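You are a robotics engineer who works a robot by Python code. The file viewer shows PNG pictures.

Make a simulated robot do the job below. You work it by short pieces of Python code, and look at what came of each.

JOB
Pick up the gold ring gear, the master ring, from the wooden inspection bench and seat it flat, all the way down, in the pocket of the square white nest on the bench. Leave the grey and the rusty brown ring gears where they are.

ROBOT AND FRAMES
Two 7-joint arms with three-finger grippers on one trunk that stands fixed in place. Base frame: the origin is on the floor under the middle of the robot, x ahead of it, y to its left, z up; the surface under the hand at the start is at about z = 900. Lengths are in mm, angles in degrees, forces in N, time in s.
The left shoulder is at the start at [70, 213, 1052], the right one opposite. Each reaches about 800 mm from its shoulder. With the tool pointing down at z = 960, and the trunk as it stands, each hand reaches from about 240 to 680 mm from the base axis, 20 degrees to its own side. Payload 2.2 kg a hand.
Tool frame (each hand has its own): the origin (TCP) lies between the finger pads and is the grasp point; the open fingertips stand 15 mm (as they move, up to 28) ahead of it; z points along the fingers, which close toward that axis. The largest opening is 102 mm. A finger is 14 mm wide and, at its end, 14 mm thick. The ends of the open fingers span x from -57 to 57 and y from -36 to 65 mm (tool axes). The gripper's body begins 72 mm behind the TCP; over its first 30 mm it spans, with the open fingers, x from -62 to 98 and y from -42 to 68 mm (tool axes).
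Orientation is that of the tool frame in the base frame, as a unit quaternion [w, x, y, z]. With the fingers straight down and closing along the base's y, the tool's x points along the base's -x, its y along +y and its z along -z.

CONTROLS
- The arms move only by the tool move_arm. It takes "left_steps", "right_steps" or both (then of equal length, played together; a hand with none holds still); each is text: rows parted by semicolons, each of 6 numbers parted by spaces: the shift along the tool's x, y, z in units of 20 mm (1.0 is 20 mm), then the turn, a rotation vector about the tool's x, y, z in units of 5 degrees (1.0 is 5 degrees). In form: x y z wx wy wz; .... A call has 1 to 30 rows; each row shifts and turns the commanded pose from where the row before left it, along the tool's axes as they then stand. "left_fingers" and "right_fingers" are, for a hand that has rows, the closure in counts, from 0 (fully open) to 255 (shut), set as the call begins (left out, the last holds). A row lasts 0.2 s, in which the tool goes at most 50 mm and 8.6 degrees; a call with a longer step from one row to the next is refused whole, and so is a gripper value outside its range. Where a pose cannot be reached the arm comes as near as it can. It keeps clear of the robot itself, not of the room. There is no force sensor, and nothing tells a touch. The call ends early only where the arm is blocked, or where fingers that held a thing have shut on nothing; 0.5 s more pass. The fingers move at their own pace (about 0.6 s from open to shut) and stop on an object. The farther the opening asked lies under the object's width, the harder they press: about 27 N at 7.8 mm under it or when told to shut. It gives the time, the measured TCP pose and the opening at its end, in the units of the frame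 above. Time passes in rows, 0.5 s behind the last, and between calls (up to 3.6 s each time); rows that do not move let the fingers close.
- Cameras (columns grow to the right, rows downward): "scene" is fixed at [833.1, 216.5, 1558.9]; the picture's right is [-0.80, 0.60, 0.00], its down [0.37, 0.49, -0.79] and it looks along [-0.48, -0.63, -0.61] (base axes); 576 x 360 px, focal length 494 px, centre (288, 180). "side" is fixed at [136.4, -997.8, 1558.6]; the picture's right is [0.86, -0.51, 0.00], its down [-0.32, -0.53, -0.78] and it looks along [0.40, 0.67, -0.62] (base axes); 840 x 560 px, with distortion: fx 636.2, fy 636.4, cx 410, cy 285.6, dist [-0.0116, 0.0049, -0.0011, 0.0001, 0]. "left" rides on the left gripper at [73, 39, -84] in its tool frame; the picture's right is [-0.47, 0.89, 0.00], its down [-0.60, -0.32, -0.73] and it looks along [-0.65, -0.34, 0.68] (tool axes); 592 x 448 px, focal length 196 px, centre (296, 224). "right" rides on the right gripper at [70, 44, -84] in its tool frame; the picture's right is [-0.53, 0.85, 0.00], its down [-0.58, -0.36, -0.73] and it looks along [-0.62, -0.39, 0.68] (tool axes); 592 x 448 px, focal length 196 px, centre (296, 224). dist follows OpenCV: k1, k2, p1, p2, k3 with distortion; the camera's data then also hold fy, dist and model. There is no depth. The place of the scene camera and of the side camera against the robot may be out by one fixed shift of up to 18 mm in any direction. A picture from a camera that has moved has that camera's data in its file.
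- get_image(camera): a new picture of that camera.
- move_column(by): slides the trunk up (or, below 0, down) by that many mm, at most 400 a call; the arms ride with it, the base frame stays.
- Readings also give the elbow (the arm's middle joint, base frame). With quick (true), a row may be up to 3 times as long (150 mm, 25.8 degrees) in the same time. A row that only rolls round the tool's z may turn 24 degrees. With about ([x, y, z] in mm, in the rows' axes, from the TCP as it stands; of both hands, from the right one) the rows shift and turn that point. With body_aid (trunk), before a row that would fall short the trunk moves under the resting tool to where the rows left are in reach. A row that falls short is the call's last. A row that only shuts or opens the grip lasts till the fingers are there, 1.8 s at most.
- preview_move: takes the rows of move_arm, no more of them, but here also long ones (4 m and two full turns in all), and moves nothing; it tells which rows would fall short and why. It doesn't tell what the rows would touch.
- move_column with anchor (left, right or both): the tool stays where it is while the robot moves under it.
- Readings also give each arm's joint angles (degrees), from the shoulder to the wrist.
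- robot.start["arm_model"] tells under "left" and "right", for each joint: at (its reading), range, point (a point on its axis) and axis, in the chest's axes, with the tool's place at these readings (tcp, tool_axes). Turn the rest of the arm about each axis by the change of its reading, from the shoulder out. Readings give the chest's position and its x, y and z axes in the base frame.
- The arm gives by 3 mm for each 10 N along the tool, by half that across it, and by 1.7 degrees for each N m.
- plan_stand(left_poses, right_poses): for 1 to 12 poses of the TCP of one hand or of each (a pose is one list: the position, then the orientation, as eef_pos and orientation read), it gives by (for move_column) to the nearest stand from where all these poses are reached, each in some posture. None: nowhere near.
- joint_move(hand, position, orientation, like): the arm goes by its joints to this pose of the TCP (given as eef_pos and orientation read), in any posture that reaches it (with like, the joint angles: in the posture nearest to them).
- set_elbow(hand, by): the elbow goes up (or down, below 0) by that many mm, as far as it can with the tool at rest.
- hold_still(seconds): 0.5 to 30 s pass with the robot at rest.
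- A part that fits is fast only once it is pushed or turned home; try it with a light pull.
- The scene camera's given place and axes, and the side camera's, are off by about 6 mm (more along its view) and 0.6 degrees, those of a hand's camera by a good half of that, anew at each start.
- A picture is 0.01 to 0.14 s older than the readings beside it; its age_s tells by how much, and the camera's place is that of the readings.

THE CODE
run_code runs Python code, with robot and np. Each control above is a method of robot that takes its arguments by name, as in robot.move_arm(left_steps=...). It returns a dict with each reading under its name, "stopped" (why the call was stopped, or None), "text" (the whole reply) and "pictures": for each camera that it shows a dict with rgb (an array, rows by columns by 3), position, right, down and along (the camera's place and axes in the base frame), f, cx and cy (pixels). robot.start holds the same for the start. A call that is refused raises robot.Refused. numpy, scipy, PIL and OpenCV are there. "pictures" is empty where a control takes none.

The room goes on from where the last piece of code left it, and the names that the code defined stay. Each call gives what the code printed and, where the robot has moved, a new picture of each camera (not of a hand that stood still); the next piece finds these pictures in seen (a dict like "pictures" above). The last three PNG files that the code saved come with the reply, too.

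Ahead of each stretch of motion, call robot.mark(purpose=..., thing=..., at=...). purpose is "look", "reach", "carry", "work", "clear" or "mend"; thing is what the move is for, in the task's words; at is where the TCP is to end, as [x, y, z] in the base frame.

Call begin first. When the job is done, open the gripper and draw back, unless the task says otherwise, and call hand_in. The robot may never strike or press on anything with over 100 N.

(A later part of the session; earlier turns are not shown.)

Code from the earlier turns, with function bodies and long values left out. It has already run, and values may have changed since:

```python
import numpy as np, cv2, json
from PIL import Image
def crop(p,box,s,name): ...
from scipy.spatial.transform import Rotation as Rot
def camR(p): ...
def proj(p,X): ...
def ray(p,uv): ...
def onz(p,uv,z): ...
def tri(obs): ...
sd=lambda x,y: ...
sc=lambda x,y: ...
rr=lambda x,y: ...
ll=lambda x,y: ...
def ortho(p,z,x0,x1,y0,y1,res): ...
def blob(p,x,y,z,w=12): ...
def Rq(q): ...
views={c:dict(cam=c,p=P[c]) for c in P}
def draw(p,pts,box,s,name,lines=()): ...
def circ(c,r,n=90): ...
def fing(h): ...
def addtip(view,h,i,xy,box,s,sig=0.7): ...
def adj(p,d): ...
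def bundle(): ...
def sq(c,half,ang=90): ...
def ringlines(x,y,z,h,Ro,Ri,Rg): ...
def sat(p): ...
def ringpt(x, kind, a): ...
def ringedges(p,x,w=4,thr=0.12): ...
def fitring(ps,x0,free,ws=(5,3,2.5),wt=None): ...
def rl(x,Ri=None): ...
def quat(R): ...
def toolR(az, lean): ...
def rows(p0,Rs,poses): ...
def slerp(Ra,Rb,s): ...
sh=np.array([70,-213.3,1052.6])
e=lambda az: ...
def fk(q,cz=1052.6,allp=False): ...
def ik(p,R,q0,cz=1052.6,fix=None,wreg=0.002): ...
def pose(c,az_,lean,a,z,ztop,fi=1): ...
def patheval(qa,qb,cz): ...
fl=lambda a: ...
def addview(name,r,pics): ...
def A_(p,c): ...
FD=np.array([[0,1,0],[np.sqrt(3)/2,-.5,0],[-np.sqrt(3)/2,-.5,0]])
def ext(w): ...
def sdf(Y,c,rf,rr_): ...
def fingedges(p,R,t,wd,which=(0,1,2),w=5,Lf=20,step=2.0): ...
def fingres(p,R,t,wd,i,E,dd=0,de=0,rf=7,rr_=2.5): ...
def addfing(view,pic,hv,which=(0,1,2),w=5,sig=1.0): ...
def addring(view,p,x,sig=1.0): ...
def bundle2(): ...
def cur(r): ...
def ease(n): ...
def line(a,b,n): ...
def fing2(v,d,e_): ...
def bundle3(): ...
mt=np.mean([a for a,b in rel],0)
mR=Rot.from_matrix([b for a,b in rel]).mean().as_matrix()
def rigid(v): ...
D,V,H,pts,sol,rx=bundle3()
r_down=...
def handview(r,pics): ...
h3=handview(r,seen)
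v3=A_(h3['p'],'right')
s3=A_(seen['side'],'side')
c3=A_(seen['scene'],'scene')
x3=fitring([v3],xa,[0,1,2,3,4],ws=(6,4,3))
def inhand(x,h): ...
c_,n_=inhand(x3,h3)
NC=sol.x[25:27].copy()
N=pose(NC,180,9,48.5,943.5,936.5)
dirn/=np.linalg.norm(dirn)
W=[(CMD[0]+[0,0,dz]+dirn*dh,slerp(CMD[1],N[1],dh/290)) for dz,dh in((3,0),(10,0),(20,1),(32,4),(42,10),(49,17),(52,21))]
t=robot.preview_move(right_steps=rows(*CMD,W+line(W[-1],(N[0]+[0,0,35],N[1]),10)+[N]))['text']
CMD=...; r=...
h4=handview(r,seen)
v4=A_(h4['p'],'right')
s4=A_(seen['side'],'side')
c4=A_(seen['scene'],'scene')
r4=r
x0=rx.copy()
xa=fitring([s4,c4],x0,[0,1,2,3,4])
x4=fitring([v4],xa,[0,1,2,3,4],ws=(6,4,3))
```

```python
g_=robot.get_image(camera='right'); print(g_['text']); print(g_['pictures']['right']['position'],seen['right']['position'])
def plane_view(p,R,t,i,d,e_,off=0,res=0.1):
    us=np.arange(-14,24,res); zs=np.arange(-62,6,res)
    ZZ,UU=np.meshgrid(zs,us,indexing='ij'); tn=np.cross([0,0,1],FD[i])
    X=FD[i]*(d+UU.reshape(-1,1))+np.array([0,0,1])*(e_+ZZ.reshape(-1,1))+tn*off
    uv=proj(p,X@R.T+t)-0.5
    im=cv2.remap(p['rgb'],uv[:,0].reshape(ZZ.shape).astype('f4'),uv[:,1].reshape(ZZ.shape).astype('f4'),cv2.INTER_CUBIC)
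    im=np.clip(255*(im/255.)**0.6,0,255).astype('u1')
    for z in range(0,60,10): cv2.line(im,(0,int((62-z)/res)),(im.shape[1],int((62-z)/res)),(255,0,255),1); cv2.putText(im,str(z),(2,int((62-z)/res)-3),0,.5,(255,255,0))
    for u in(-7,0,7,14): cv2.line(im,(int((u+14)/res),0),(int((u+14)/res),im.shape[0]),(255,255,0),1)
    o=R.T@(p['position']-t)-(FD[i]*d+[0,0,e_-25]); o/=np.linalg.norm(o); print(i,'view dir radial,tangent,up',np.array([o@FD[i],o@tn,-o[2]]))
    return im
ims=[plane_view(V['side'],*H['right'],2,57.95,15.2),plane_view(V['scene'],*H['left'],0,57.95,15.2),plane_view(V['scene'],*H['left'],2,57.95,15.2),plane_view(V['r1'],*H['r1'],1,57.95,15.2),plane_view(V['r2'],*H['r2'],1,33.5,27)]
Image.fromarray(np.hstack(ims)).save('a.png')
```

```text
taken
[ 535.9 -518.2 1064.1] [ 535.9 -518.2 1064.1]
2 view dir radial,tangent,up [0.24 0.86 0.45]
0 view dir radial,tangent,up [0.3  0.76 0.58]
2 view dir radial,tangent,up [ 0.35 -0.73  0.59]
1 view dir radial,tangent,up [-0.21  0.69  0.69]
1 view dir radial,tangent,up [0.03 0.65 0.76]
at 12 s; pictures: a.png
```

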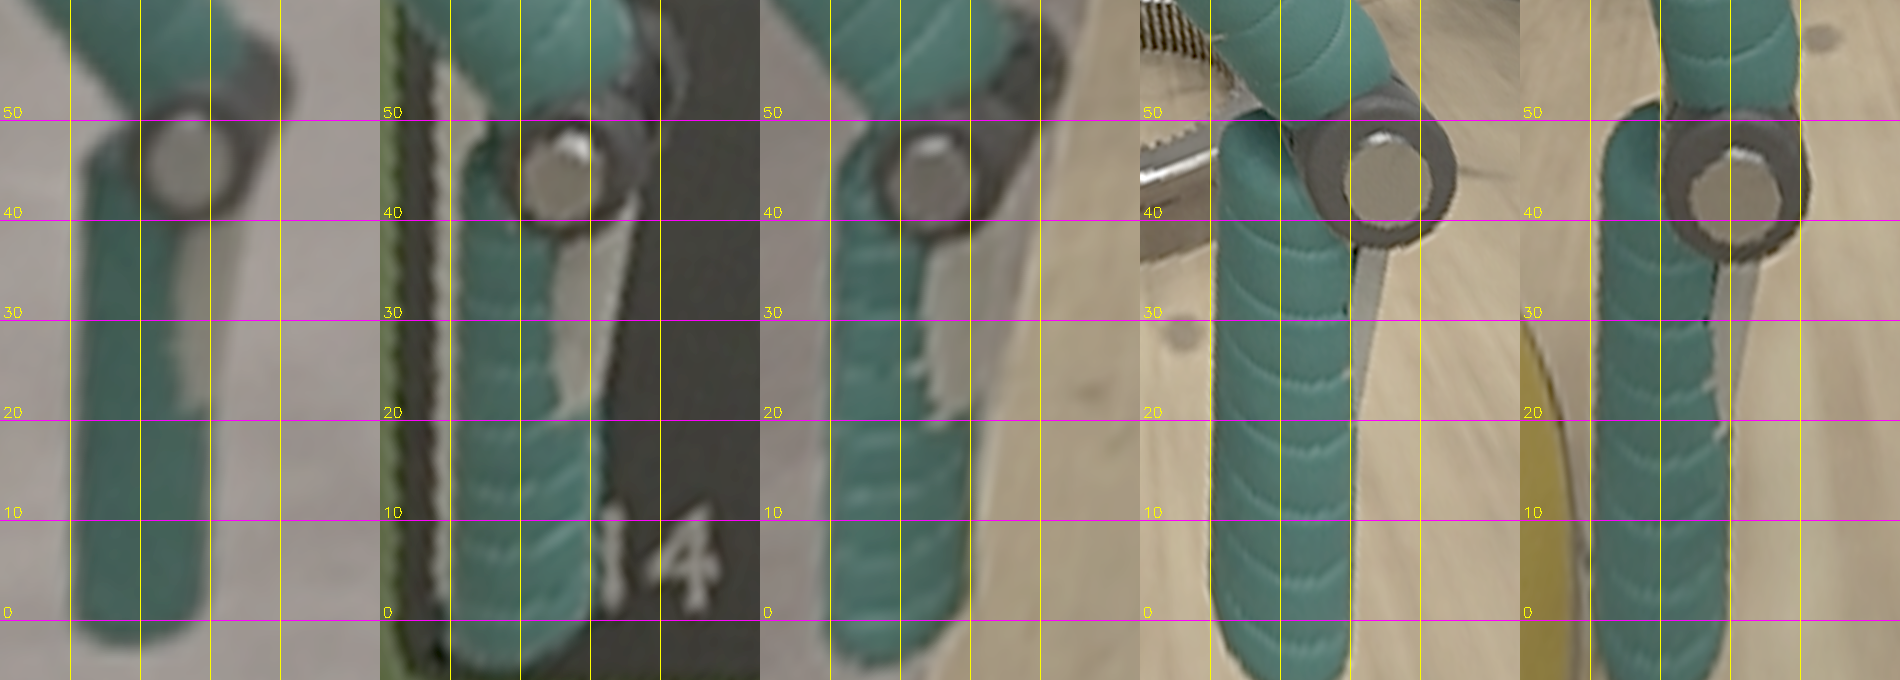

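```python
RC=np.array([582.2,-657.9]); ZT=928.0
az2=np.degrees(np.arctan2(sh[1]-RC[1],sh[0]-RC[0])); azn=np.degrees(np.arctan2(sh[1]-NC[1],sh[0]-NC[0])); print(az2,azn,np.hypot(*(NC-sh[:2])))
def pose2(c,az_,lean,a,z,ztop,roll=60):
    p,R=pose(c,az_,lean,a,z,ztop); return p,R@Rot.from_euler('z',roll,degrees=True).as_matrix()
SH=np.array([70.3,-213.2,1152.4])
def wr(P_): return np.linalg.norm(P_[0]-213.5*P_[1][:,2]-SH)
def tipsof(P_,w): return (FD*(w/2+8.15)+[0,0,ext(w)-0.2])@P_[1].T+P_[0]
CMD=(h4['t'].copy(),h4['R'].copy())
ENT=pose2(RC,az2,19.5,26.5,966,ZT)
IN=pose2(RC,az2,19.5,27.5,935.5,ZT)
ss=np.cumsum([.05,.11,.13,.13,.13,.13,.13,.12,.07])
W1=[(CMD[0]+(ENT[0]-CMD[0])*np.array([s,s,s**2.2]),slerp(CMD[1],ENT[1],s)) for s in ss]
W1+=[(ENT[0]+(IN[0]-ENT[0])*s,IN[1]) for s in(.27,.58,.85,1)]
W2=[pose2(RC,az2,l_,a_,z_,ZT) for l_,a_,z_ in((19,30,935.5),(17.6,35.5,935.3),(15.5,44,935),(13.2,53.5,934.5),(11.3,62,934),(10.3,67,933.6),(10,68.5,933.5),(10,66,932.6),(10,62,931.6))]
RC2=RC+62*e(az2)[:2]
N=pose2(NC,azn,14.3,0,939.5,932); NH=(N[0]+[0,0,30],N[1]); UP=(W2[-1][0]+[0,0,40],W2[-1][1])
for P_ in W1:
    T=tipsof(P_,16); print(P_[0],'R %.1f'%wr(P_),'tipz',T[:,2],'r',np.hypot(*(T[:,:2]-RC).T))
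for P_ in W2:
    T=tipsof(P_,63); print(P_[0],'R %.1f'%wr(P_),'tipz',T[:,2],tipsof(P_,36)[:,2].min().round(1))
print(tipsof(W2[-1],71),wr(UP),wr(NH),wr(N))
print(robot.preview_move(right_steps=rows(*CMD,W1+W2+[UP]+line(UP,NH,5)+[N]))['text'])
print(max(np.degrees(Rot.from_matrix(a[1].T@b[1]).magnitude()) for a,b in zip([CMD]+W1,W1)))
```

```text
139.04135585443152 166.474668662973 632.978895461131
[ 529.31 -608.87  987.18] R 572.7 tipz [961.91 957.72 961.48] r [61.53 83.6  61.11]
[ 531.94 -611.51  986.83] R 572.2 tipz [962.19 957.23 960.93] r [55.71 79.25 58.79]
[ 535.05 -614.64  985.82] R 571.4 tipz [961.93 956.13 959.64] r [48.9  73.85 56.1 ]
[ 538.15 -617.76  984.06] R 570.4 tipz [960.93 954.41 957.56] r [42.21 68.21 53.45]
[ 541.26 -620.89  981.52] R 569.4 tipz [959.12 951.99 954.65] r [35.7  62.36 50.78]
[ 544.37 -624.01  978.13] R 568.4 tipz [956.42 948.84 950.87] r [29.42 56.33 48.07]
[ 547.48 -627.14  973.87] R 567.6 tipz [952.81 944.91 946.19] r [23.47 50.15 45.27]
[ 550.35 -630.03  969.13] R 567.2 tipz [948.61 940.55 941.05] r [18.38 44.36 42.58]
[ 552.03 -631.71  966.  ] R 567.1 tipz [945.77 937.68 937.68] r [15.66 40.96 40.96]
[ 554.02 -633.44  957.76] R 569.5 tipz [937.53 929.45 929.45] r [13.01 38.48 38.48]
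[ 556.32 -635.43  948.31] R 572.6 tipz [928.08 919.99 919.99] r [ 9.98 35.67 35.67]
[ 558.32 -637.17  940.08] R 575.3 tipz [919.84 911.76 911.76] r [ 7.33 33.25 33.25]
[ 559.43 -638.13  935.5 ] R 576.9 tipz [915.27 907.18 907.18] r [ 5.86 31.92 31.92]
[ 557.59 -636.54  935.5 ] R 576.2 tipz [924.36 905.   905.  ] 905.0
[ 553.64 -633.11  935.3 ] R 575.9 tipz [923.04 905.06 905.06] 904.9
[ 547.51 -627.78  935.  ] R 575.2 tipz [921.08 905.19 905.19] 904.8
[ 540.65 -621.83  934.5 ] R 574.4 tipz [918.79 905.21 905.21] 904.5
[ 534.47 -616.47  934.  ] R 573.1 tipz [916.83 905.17 905.17] 904.2
[ 530.83 -613.31  933.6 ] R 572.0 tipz [915.66 905.03 905.03] 903.9
[ 529.74 -612.36  933.5 ] R 571.6 tipz [915.34 905.01 905.01] 903.9
[ 531.75 -614.1   932.6 ] R 574.3 tipz [914.44 904.11 904.11] 903.0
[ 534.9  -616.84  931.6 ] R 578.5 tipz [913.44 903.11 903.11] 902.0
[[ 570.51 -647.75  915.54]
 [ 546.6  -576.94  904.17]
 [ 497.04 -634.03  904.17]] 579.12628149381 578.5619837851776 578.0959068892619
every row is in reach
8.095960719282612
at 12 s; pictures: scene, side
```

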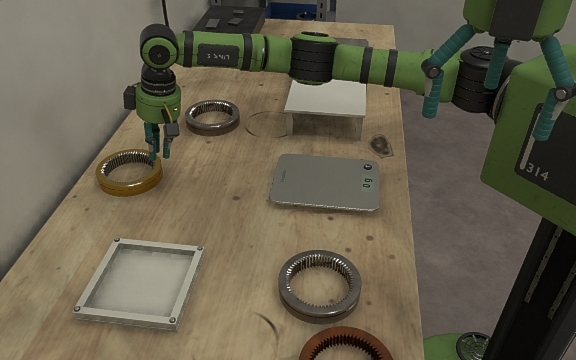

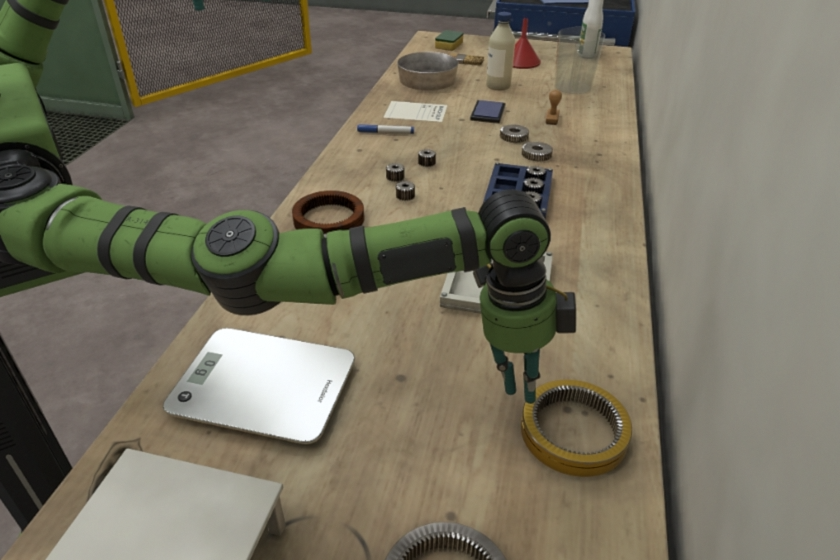

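```python
ENT=pose2(RC,az2,19.5,22,966,ZT)
W1=[(CMD[0]+(ENT[0]-CMD[0])*np.array([s,s,s**2.2]),slerp(CMD[1],ENT[1],s)) for s in ss]
W1+=[(ENT[0]+(IN[0]-ENT[0])*s,IN[1]) for s in(.27,.58,.85,1)]
robot.mark(purpose='mend',thing='gold ring gear',at=fl(IN[0]))
r=robot.move_arm(right_steps=rows(*CMD,W1)); CMD=W1[-1]; print(r['text']); print(CMD[0],np.array(quat(CMD[1])).round(4).tolist())
```

```text
clock: 15.4
left_eef_pos: [412.2, -3.2, 1318.2]
left_orientation: [0.0, -0.001, 1.0, 0.0]
left_width: 99.7
left_joint angles: [144.2, -1.2, -105.6, 47.0, 141.9, -115.2, 52.7]
left_elbow: [252.1, 179.2, 1392.5]
right_eef_pos: [556.2, -635.8, 934.2]
right_orientation: [0.155, 0.897, 0.408, 0.07]
right_width: 16.0
right_joint angles: [80.7, 55.6, -69.3, 31.9, -109.4, 73.5, -73.1]
right_elbow: [260.6, -446.9, 1131.5]
right joints allow a turn about the tool's z of: [250.0, -100.0]
trunk travel left (down, up): [-690.0, 250.0]
chest position: [0.4, -0.2, 1151.6]
chest axes: [[1.0, 0.0, 0.0002], [0.0, 1.0, 0.0001], [-0.0002, -0.0001, 1.0]]
[ 559.43 -638.13  935.5 ] [0.1541, 0.8967, 0.409, 0.0703]
at 15 s; pictures: scene, right, side
```

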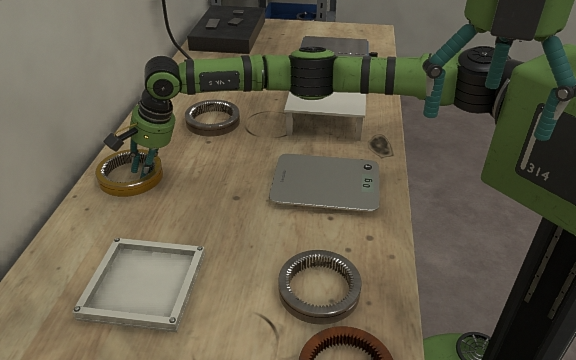

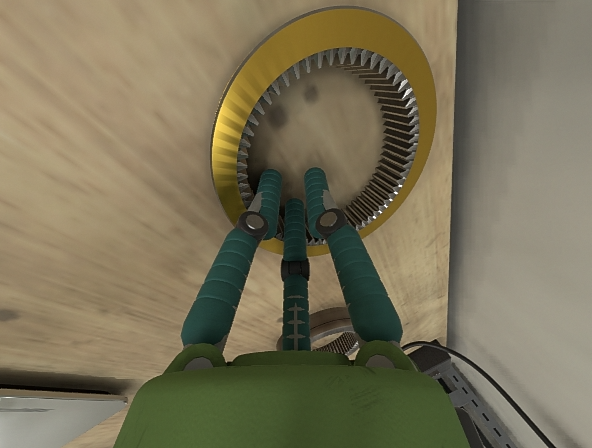

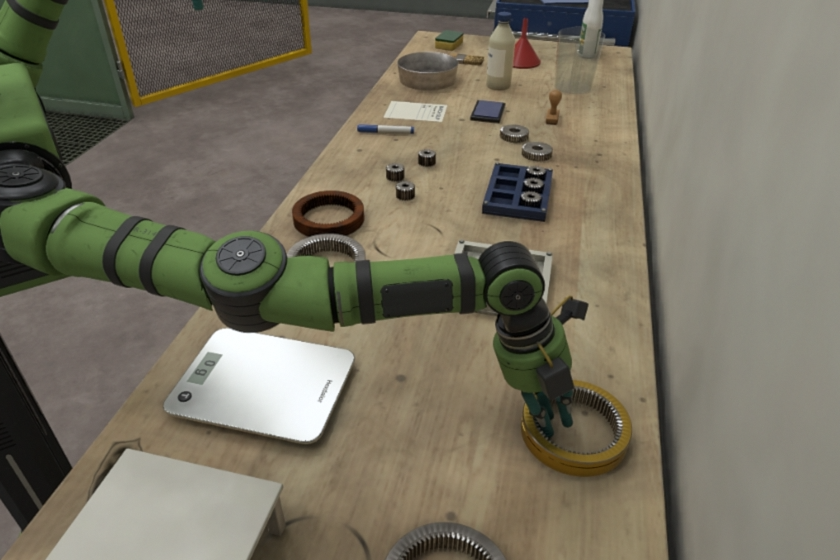

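```python
h5=handview(r,seen); v5=A_(h5['p'],'right'); s5=A_(seen['side'],'side'); c5=A_(seen['scene'],'scene')
x0=rx.copy(); x0[:2]=RC
xa=fitring([s5,c5],x0,[0,1,2]); x5=fitring([v5],xa,[0,1,2],ws=(7,4,3)); fitring([v5],xa,[0,1,2,3,4],ws=(7,4,3))
print(h5['t'],fk(np.array(r['right_joint angles']),r['chest position'][2])[0])
for rr_ in(r_down,r4): print(rr_['right_eef_pos'],fk(np.array(rr_['right_joint angles']),rr_['chest position'][2])[0])
print(tipsof((h5['t'],h5['R']),16))
draw(v5,[],(180,0,470,280),4,'a.png',rl(x5,50)+fing2(h5,16.15,27.2))
```

```text
n [136, 154] rms 0.33 [ 582.15 -658.5   899.44    0.      0.     28.22   66.93   55.06]
n [135] rms 0.56 [ 581.7  -657.66  898.81    0.      0.     28.22   66.93   55.06]
n [135] rms 0.55 [ 581.7  -657.83  898.58   -0.31    0.2    28.22   66.93   55.06]
[ 556.44 -635.52  934.98] [ 556.78 -636.32  933.87]
[515.3, -624.7, 935.1] [ 517.14 -624.37  934.59]
[527.8, -608.5, 986.7] [ 526.79 -606.85  986.28]
[[ 574.79 -651.5   914.8 ]
 [ 566.76 -625.97  906.66]
 [ 548.39 -647.07  906.67]]
at 15 s; pictures: a.png
```

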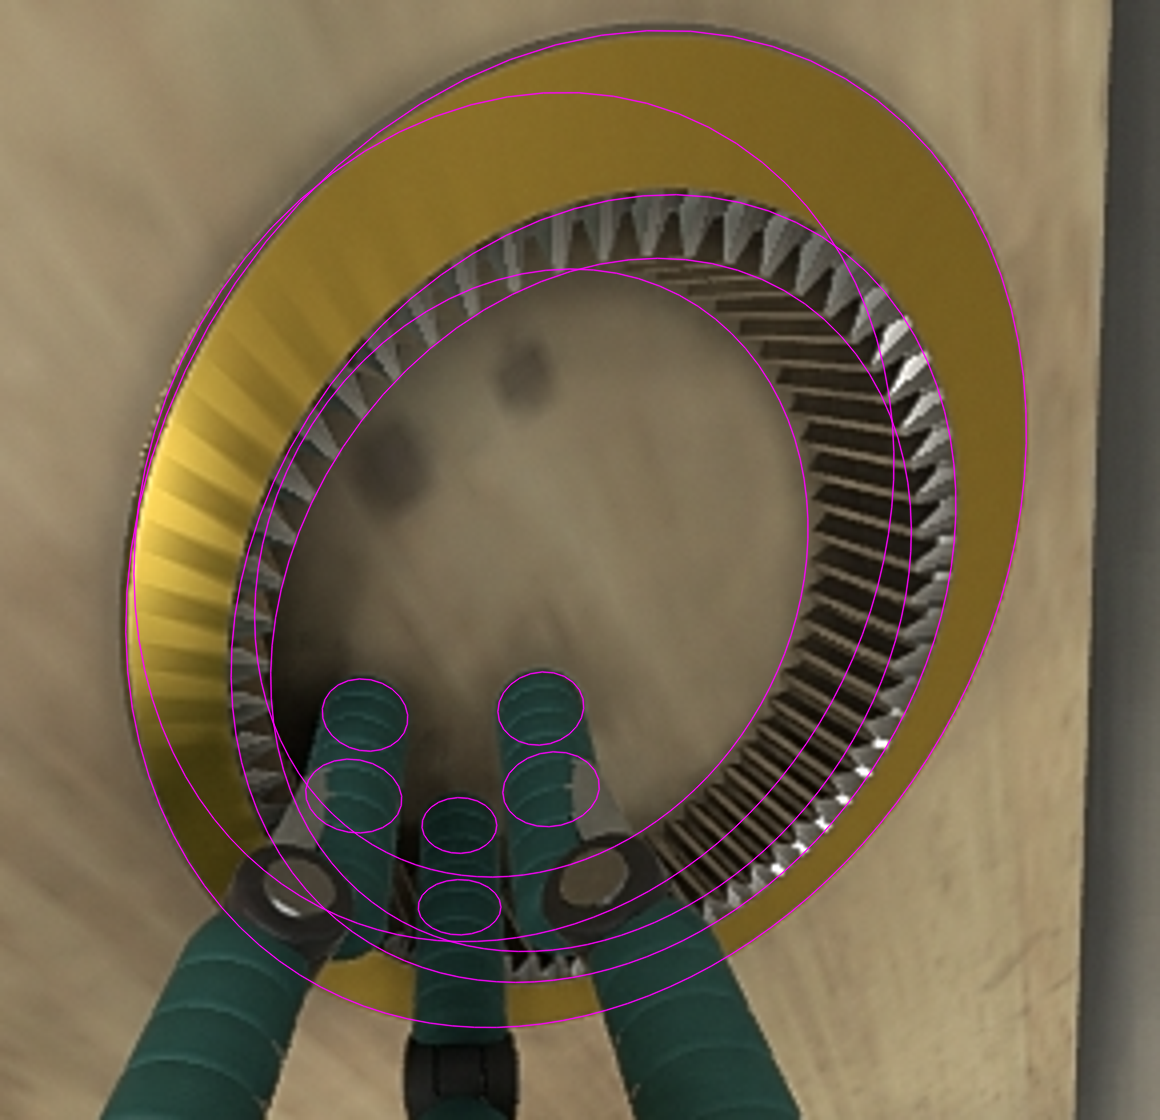

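```python
CMD=(np.array([556.7,-635.9,935.1]),CMD[1])
W2=[pose2(RC,az2,l_,a_,z_,ZT) for l_,a_,z_ in((18.4,32.5,935.3),(17,37,935.2),(15.1,45,935),(13,54,934.5),(11.2,62,934),(10.3,67,933.6),(10,68.5,933.5),(10,66,932.6),(10,62,931.6))]
robot.mark(purpose='mend',thing='gold ring gear',at=fl(W2[-1][0]))
r=robot.move_arm(right_steps=rows(*CMD,W2),right_fingers=91); CMD=W2[-1]; print(r['text']); print(CMD[0],np.array(quat(CMD[1])).round(4).tolist())
```

```text
clock: 17.9
left_eef_pos: [412.1, -2.7, 1318.3]
left_orientation: [0.0, -0.001, 1.0, -0.001]
left_width: 99.7
left_joint angles: [144.2, -1.2, -105.6, 47.0, 141.9, -115.2, 52.7]
left_elbow: [252.1, 179.2, 1392.5]
right_eef_pos: [534.9, -617.6, 933.8]
right_orientation: [0.081, 0.907, 0.412, 0.037]
right_width: 63.2
right_joint angles: [83.4, 52.2, -69.5, 24.5, -107.6, 82.8, -77.7]
right_elbow: [276.9, -438.2, 1141.7]
right joints allow a turn about the tool's z of: [250.0, -90.0]
trunk travel left (down, up): [-690.0, 250.0]
chest position: [0.3, 0.3, 1151.6]
chest axes: [[1.0, 0.0, 0.0001], [0.0, 1.0, -0.0004], [-0.0001, 0.0004, 1.0]]
[ 534.9  -616.84  931.6 ] [0.0793, 0.9063, 0.4134, 0.0362]
at 18 s; pictures: scene, right, side
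```

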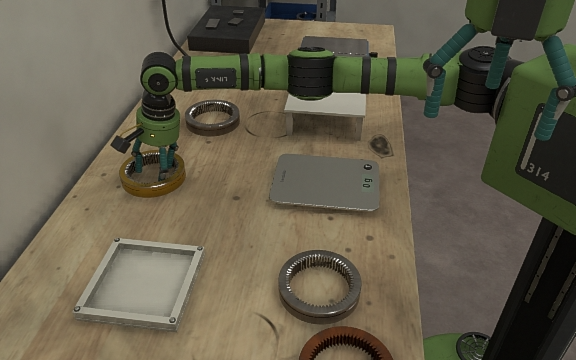

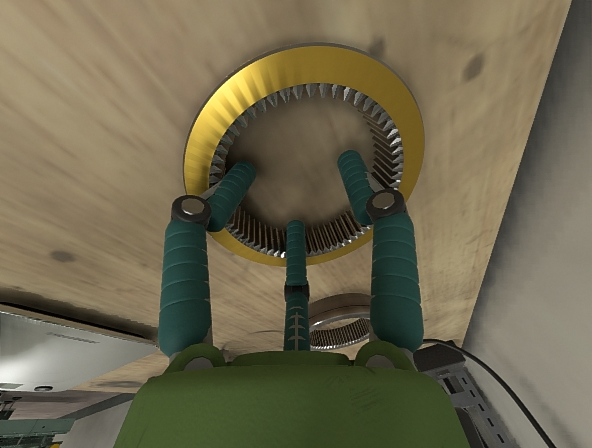

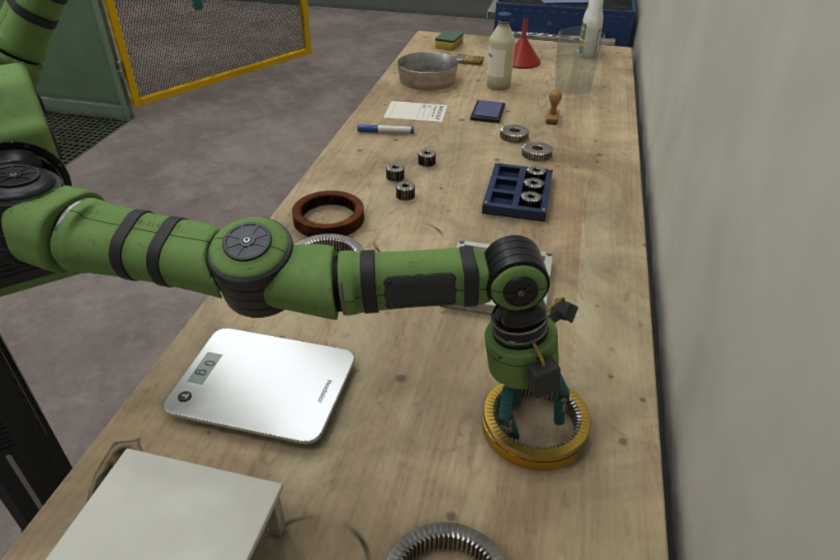

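```python
h6=handview(r,seen); v6=A_(h6['p'],'right'); s6=A_(seen['side'],'side'); c6=A_(seen['scene'],'scene')
x0=rx.copy(); x0[:2]=RC2
xa=fitring([s6,c6],x0,[0,1,2]); x6=fitring([v6],xa,[0,1,2],ws=(7,4,3)); x6t=fitring([v6],xa,[0,1,2,3,4],ws=(7,4,3))
print(h6['t'],fk(np.array(r['right_joint angles']),r['chest position'][2])[0],RC2)
T=tipsof((h6['t'],h6['R']),h6['w']); print(T,np.hypot(*(T[:,:2]-x6[:2]).T))
draw(v6,[],(140,40,460,300),4,'a.png',rl(x6,50)+fing2(h6,h6['w']/2+8.15,ext(h6['w'])-.2))
```

```text
n [129, 151] rms 0.41 [ 544.15 -625.81  899.69    0.      0.     28.22   66.93   55.06]
n [134] rms 0.63 [ 544.42 -625.58  898.97    0.      0.     28.22   66.93   55.06]
n [133] rms 0.57 [ 544.4  -625.6   898.94   -0.29   -0.09   28.22   66.93   55.06]
[ 535.38 -616.69  934.07] [ 535.1  -616.94  932.33] [ 535.38 -617.26]
[[ 568.32 -645.29  916.11]
 [ 546.65 -580.79  905.61]
 [ 501.46 -632.74  905.48]] [30.98 44.85 43.54]
at 18 s; pictures: a.png
```

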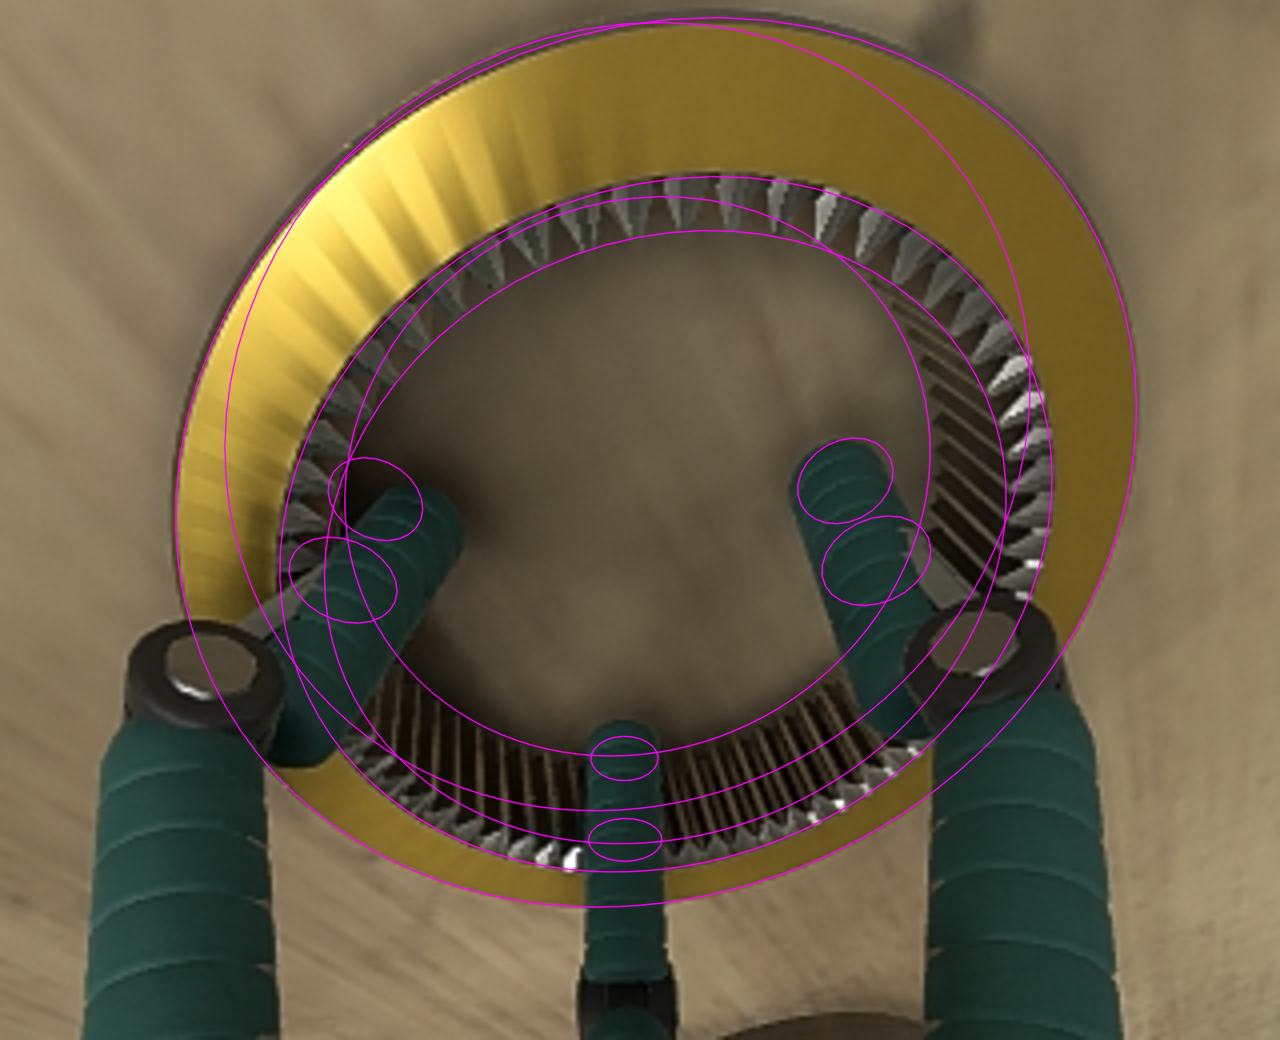

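```python
def toolcam(pic):
    q=dict(pic); q['position']=mt.copy(); q['right'],q['down'],q['along']=mR.T; return adj(q,D['right'])
I3=np.eye(3); Z3=np.zeros(3)
ims=[]
for h in(views['r2'],h3,h6):
    tc=toolcam(h['p'])
    for i in(1,0): ims.append(plane_view(tc,I3,Z3,i,h['w']/2+8.15,ext(h['w'])-.2,res=0.125))
Image.fromarray(np.hstack(ims)).save('a.png')
def gam(im,g=.6): return np.clip(255*(im/255.)**g,0,255).astype('u1')
Image.fromarray(gam(draw(s6,[],(470,350,610,480),8,None,fing2(h6,h6['w']/2+8.15,ext(h6['w'])-.2)))).save('b.png')
Image.fromarray(gam(draw(c6,[],(110,120,200,200),12,None,fing2(h6,h6['w']/2+8.15,ext(h6['w'])-.2)))).save('c.png')
for q in([82.7,57.1,-71.6,31.2,-104.9,84.2,-134.2],[83.6,55.2,-71.8,27.1,-105.0,85.0,-136.1]):
    a,b=fk(np.array(q),1152.4); print(a,np.degrees(np.arccos(-b[2,2])))
print(h3['t'])
```

```text
1 view dir radial,tangent,up [0.03 0.65 0.76]
0 view dir radial,tangent,up [ 0.09 -0.63  0.77]
1 view dir radial,tangent,up [0.1  0.64 0.76]
0 view dir radial,tangent,up [ 0.16 -0.62  0.77]
1 view dir radial,tangent,up [-0.03  0.66  0.75]
0 view dir radial,tangent,up [ 0.03 -0.64  0.77]
[ 517.14 -624.37  934.59] 9.009491148952167
[ 515.96 -623.8   934.03] 7.792588424601434
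[ 514.85 -623.98  935.03]
at 18 s; pictures: a.png, b.png, c.png
```

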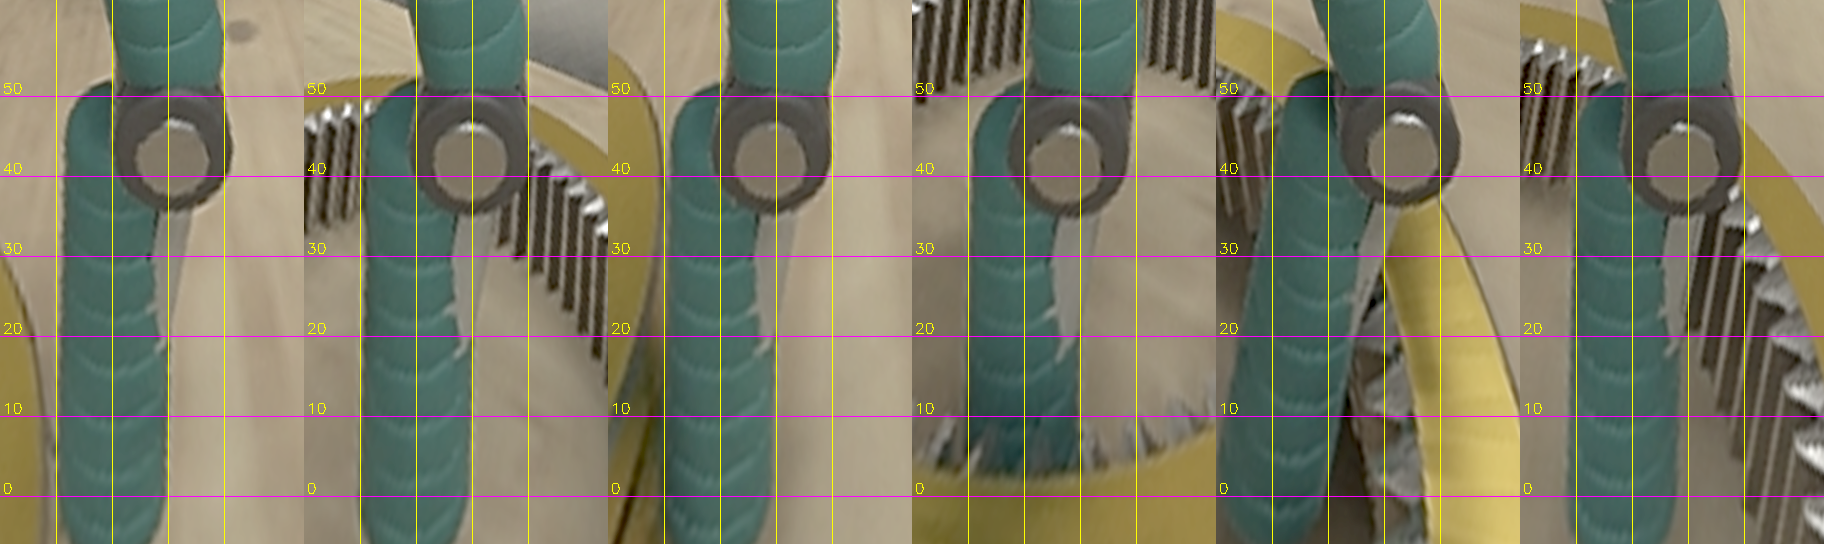

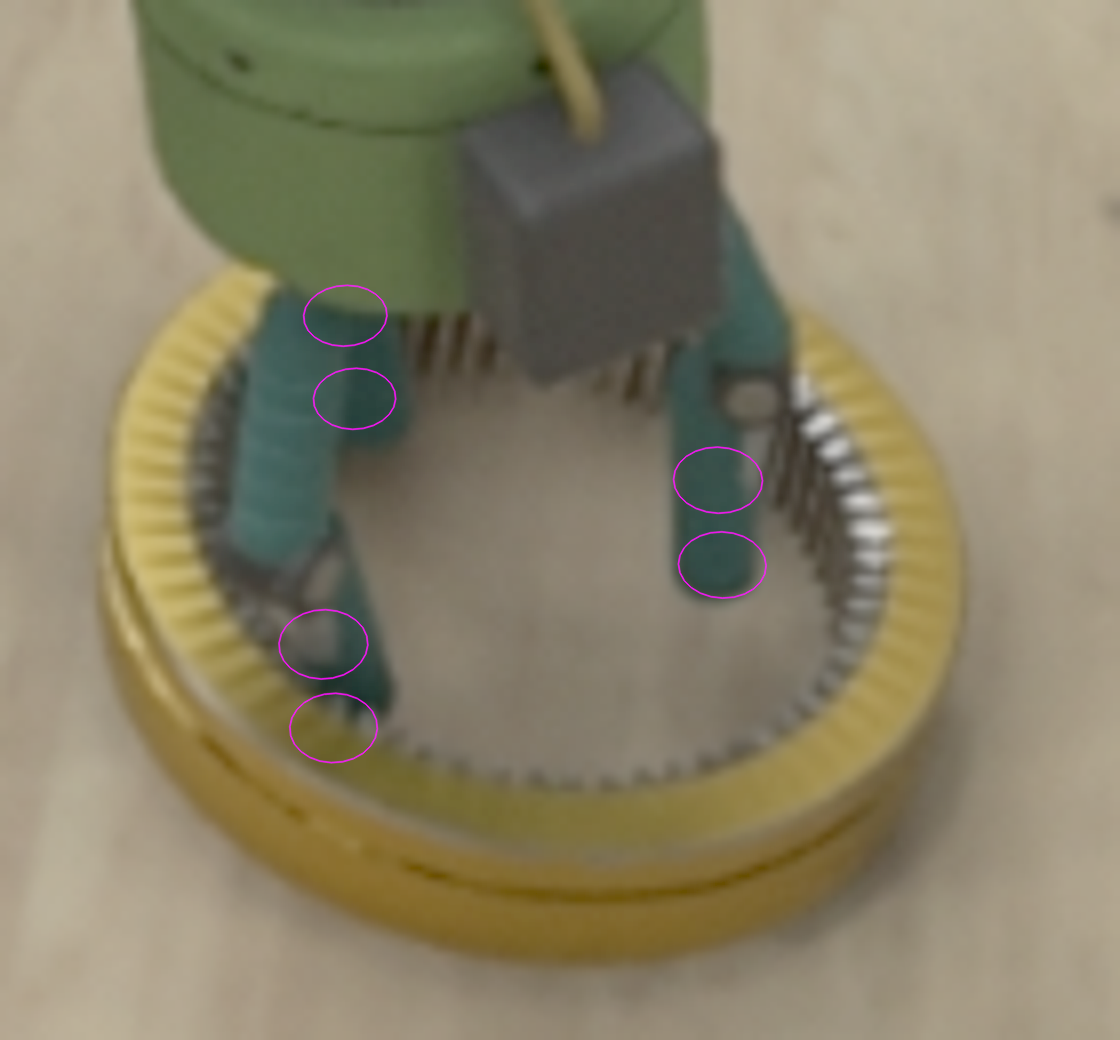

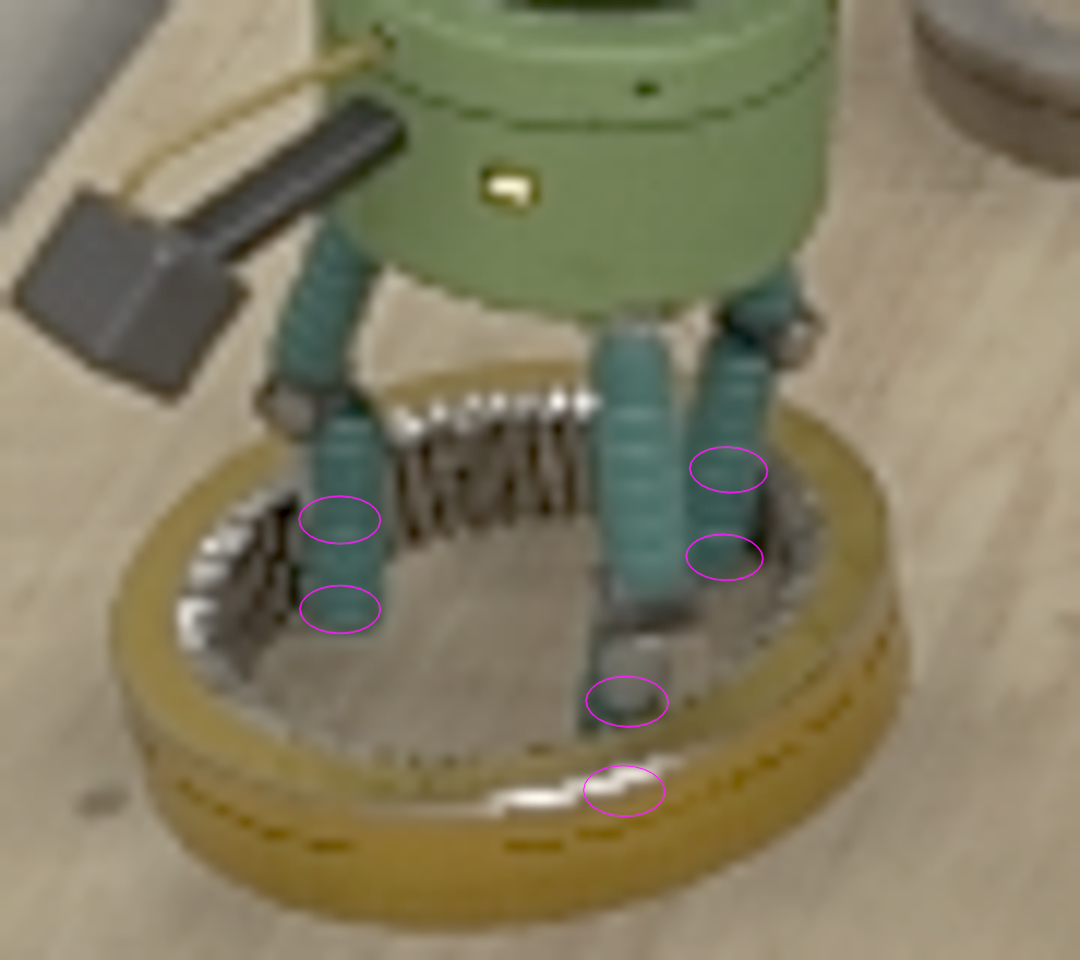

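```python
RC=np.array([544.3,-625.7]); az3=np.degrees(np.arctan2(sh[1]-RC[1],sh[0]-RC[0]))
CMD=(CMD[0]+[0,0,0.6],CMD[1])
HOV=pose2(RC,az3,3.5,43.3,964,ZT,0); G=pose2(RC,az3,3.5,46.3,930.7,ZT,0)
sr=np.cumsum([.03,.09,.125,.13,.13,.13,.13,.12,.08,.035])
sx=[0,0,.02,.1,.28,.5,.72,.89,.98,1]; zz=[935,944,956,966,971,972,971.5,970,967.5,964]
W=[(np.r_[(CMD[0]+(HOV[0]-CMD[0])*a)[:2],z],slerp(CMD[1],HOV[1],s)) for s,a,z in zip(sr,sx,zz)]
W+=[pose2(RC,az3,3.5,a_,z_,ZT,0) for a_,z_ in((43.3,958),(43.5,950),(44.3,941),(45.6,934),(46.3,930.7))]
for P_ in W:
    T=tipsof(P_,50.7); print(P_[0],'R %.1f'%wr(P_),'tipz',T[:,2],'r',np.hypot(*(T[:,:2]-RC).T))
t=robot.preview_move(right_steps=rows(*CMD,W))['text']; print(t)
print(max(np.degrees(Rot.from_matrix(a[1].T@b[1]).magnitude()) for a,b in zip([CMD]+W,W)))
```

```text
[ 534.9  -616.84  935.  ] R 579.1 tipz [914.16 905.48 905.69] r [24.74 38.79 37.54]
[ 534.9  -616.84  944.  ] R 581.1 tipz [922.78 914.31 915.12] r [24.72 39.58 36.97]
[ 534.4  -616.42  956.  ] R 583.6 tipz [934.21 926.14 927.68] r [24.3  41.12 36.42]
[ 532.41 -614.74  966.  ] R 584.5 tipz [943.56 936.06 938.24] r [22.65 44.4  36.49]
[ 527.92 -610.96  971.  ] R 582.2 tipz [947.87 941.08 943.75] r [20.23 50.87 37.65]
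[ 522.43 -606.34  972.  ] R 578.3 tipz [948.16 942.21 945.21] r [21.32 58.89 39.1 ]
[ 516.95 -601.72  971.5 ] R 574.4 tipz [946.93 941.92 945.1 ] r [26.79 66.97 40.34]
[ 512.71 -598.15  970.  ] R 571.6 tipz [944.76 940.71 943.9 ] r [33.55 73.24 40.68]
[ 510.46 -596.26  967.5 ] R 570.4 tipz [941.81 938.44 941.56] r [38.1  76.53 40.33]
[ 509.96 -595.84  964.  ] R 570.4 tipz [938.12 935.05 938.12] r [39.73 77.29 39.73]
[ 510.24 -596.08  958.  ] R 570.5 tipz [932.12 929.05 932.12] r [39.48 76.93 39.48]
[ 510.46 -596.27  950.  ] R 570.6 tipz [924.12 921.05 924.12] r [39.28 76.64 39.28]
[ 510.27 -596.11  941.  ] R 570.2 tipz [915.12 912.05 915.12] r [39.45 76.89 39.45]
[ 509.61 -595.54  934.  ] R 569.4 tipz [908.12 905.05 908.12] r [40.05 77.76 40.05]
[ 509.24 -595.21  930.7 ] R 568.9 tipz [904.82 901.75 904.82] r [40.39 78.26 40.39]
every row is in reach
7.835225378358368
at 18 s; pictures: scene, side
```

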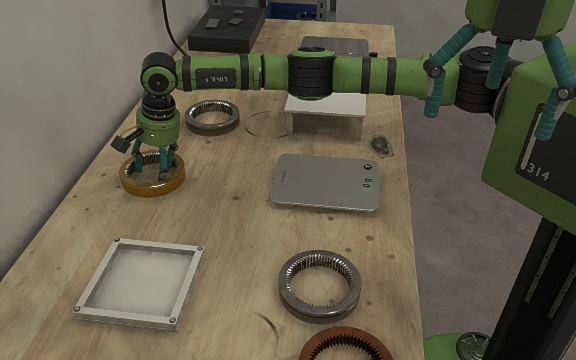

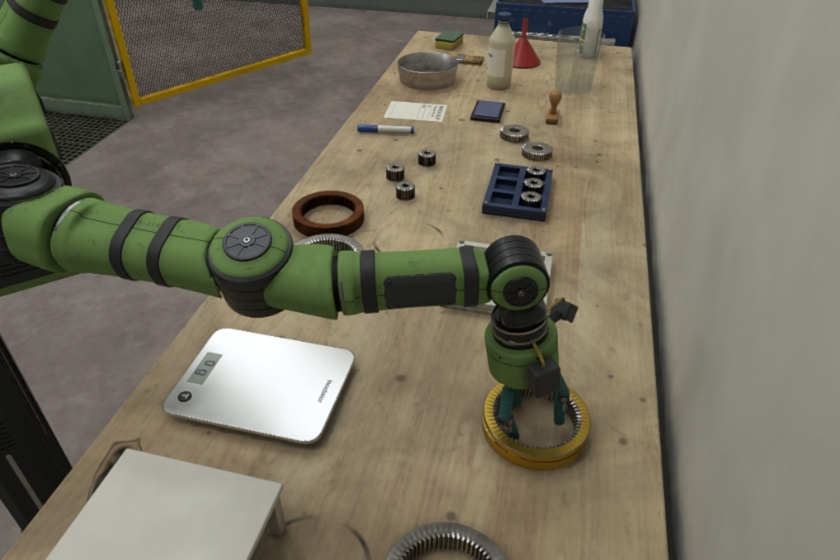

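```python
W=[(np.r_[(CMD[0]+(HOV[0]-CMD[0])*a)[:2],z],pose2(RC,az3,10-6.5*a,0,z,ZT,60*(1-s))[1]) for s,a,z in zip(sr,sx,zz)]
W+=[pose2(RC,az3,3.5,a_,z_,ZT,0) for a_,z_ in((43.3,958),(43.5,950),(44.3,941),(45.6,934),(46.3,930.8))]
print([round(wr(P_),1) for P_ in W])
robot.mark(purpose='mend',thing='gold ring gear',at=fl(W[-1][0]))
r=robot.move_arm(right_steps=rows(*CMD,W),right_fingers=122); CMD=W[-1]; print(r['text']); print(CMD[0],np.array(quat(CMD[1])).round(4).tolist())
```

```text
[np.float64(578.4), np.float64(578.4), np.float64(578.4), np.float64(578.0), np.float64(576.7), np.float64(574.9), np.float64(573.1), np.float64(571.6), np.float64(570.7), np.float64(570.4), np.float64(570.5), np.float64(570.6), np.float64(570.2), np.float64(569.4), np.float64(568.9)]
clock: 21.5
left_eef_pos: [412.3, -3.1, 1318.2]
left_orientation: [0.0, -0.001, 1.0, -0.001]
left_width: 99.7
left_joint angles: [144.2, -1.2, -105.5, 47.0, 141.9, -115.2, 52.7]
left_elbow: [252.1, 179.2, 1392.5]
right_eef_pos: [509.1, -594.9, 929.9]
right_orientation: [0.03, 0.583, 0.812, -0.003]
right_width: 51.3
right_joint angles: [81.5, 57.9, -71.7, 36.5, -102.8, 89.6, -131.2]
right_elbow: [251.8, -453.9, 1135.1]
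right joints allow a turn about the tool's z of: [300.0, -40.0]
trunk travel left (down, up): [-690.0, 250.0]
chest position: [0.4, -0.1, 1151.6]
chest axes: [[1.0, 0.0, 0.0001], [0.0, 1.0, 0.0], [-0.0001, 0.0, 1.0]]
[ 509.23 -595.21  930.8 ] [0.0304, 0.5805, 0.8137, -0.0029]
at 22 s; pictures: scene, right, side
```

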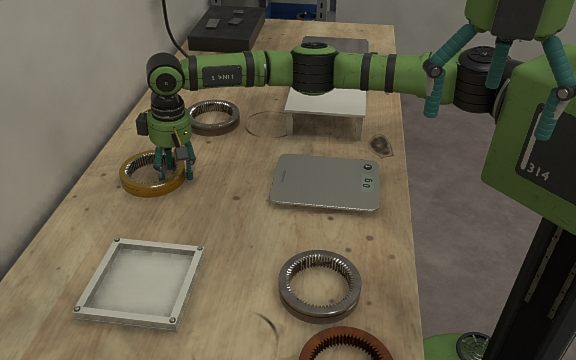

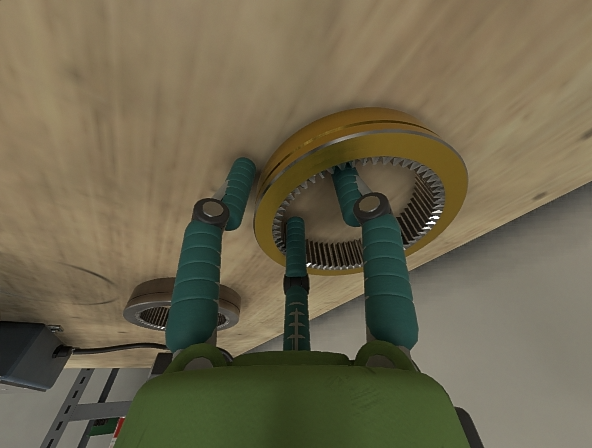

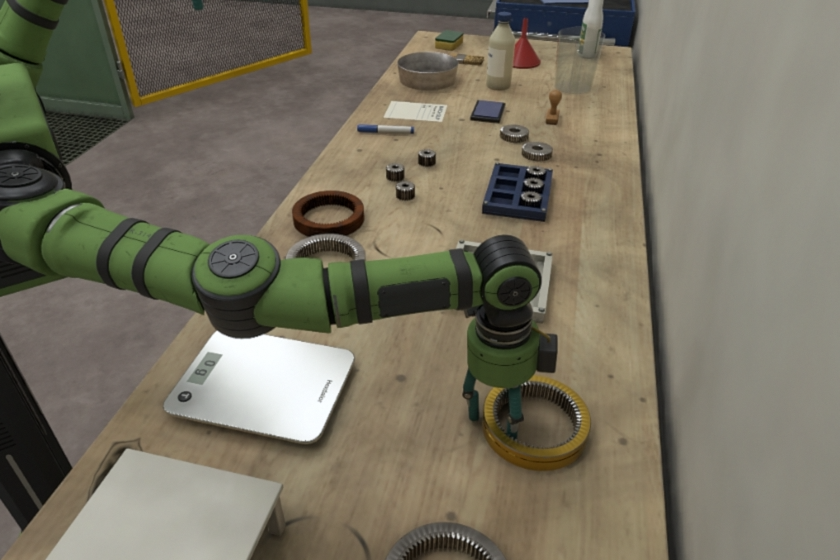

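```python
def measure(x0,ws=(7,4,3),box=(200,80,490,310),fixed=True):
    h=handview(r,seen); v=A_(h['p'],'right'); s=A_(seen['side'],'side'); c=A_(seen['scene'],'scene')
    x=fitring([v],x0,[0,1,2,3,4],ws=ws)
    xa=fitring([s,c],x,[0,1,2,3,4]) if fixed else x
    c_,n_=inhand(x,h); print('tcp',h['t'],'fk',fk(np.array(r['right_joint angles']),r['chest position'][2])[0],'lean %.2f'%np.degrees(np.arccos(-h['R'][2,2])),'defl',np.degrees(Rot.from_matrix(h['R']@CMD[1].T).as_rotvec()),'in hand',c_,np.degrees(n_[:2]))
    draw(v,[],box,4,'a.png',rl(x,50)+fing2(h,h['w']/2+8.15,ext(h['w'])-.2))
    return h,v,s,c,x,xa
x0=rx.copy(); x0[:2]=RC
h7,v7,s7,c7,x7,xa7=measure(x0)
T=tipsof((h7['t'],h7['R']),h7['w']); print(T,np.hypot(*(T[:,:2]-x7[:2]).T))
```

```text
n [143] rms 0.46 [ 543.86 -624.73  898.44    0.07   -0.05   28.22   66.93   55.06]
n [154, 147] rms 0.4 [ 543.98 -626.05  899.57   -0.24    0.19   28.22   66.93   55.06]
tcp [ 508.92 -594.44  929.94] fk [ 509.2  -594.81  928.61] lean 3.49 defl [ 0.06 -0.05 -0.3 ] in hand [-38.18  22.35  34.26] [-3.04  1.74]
[[ 542.17 -584.64  904.16]
 [ 484.83 -573.22  901.03]
 [ 503.53 -628.62  904.08]] [40.13 78.34 40.52]
at 22 s; pictures: a.png
```

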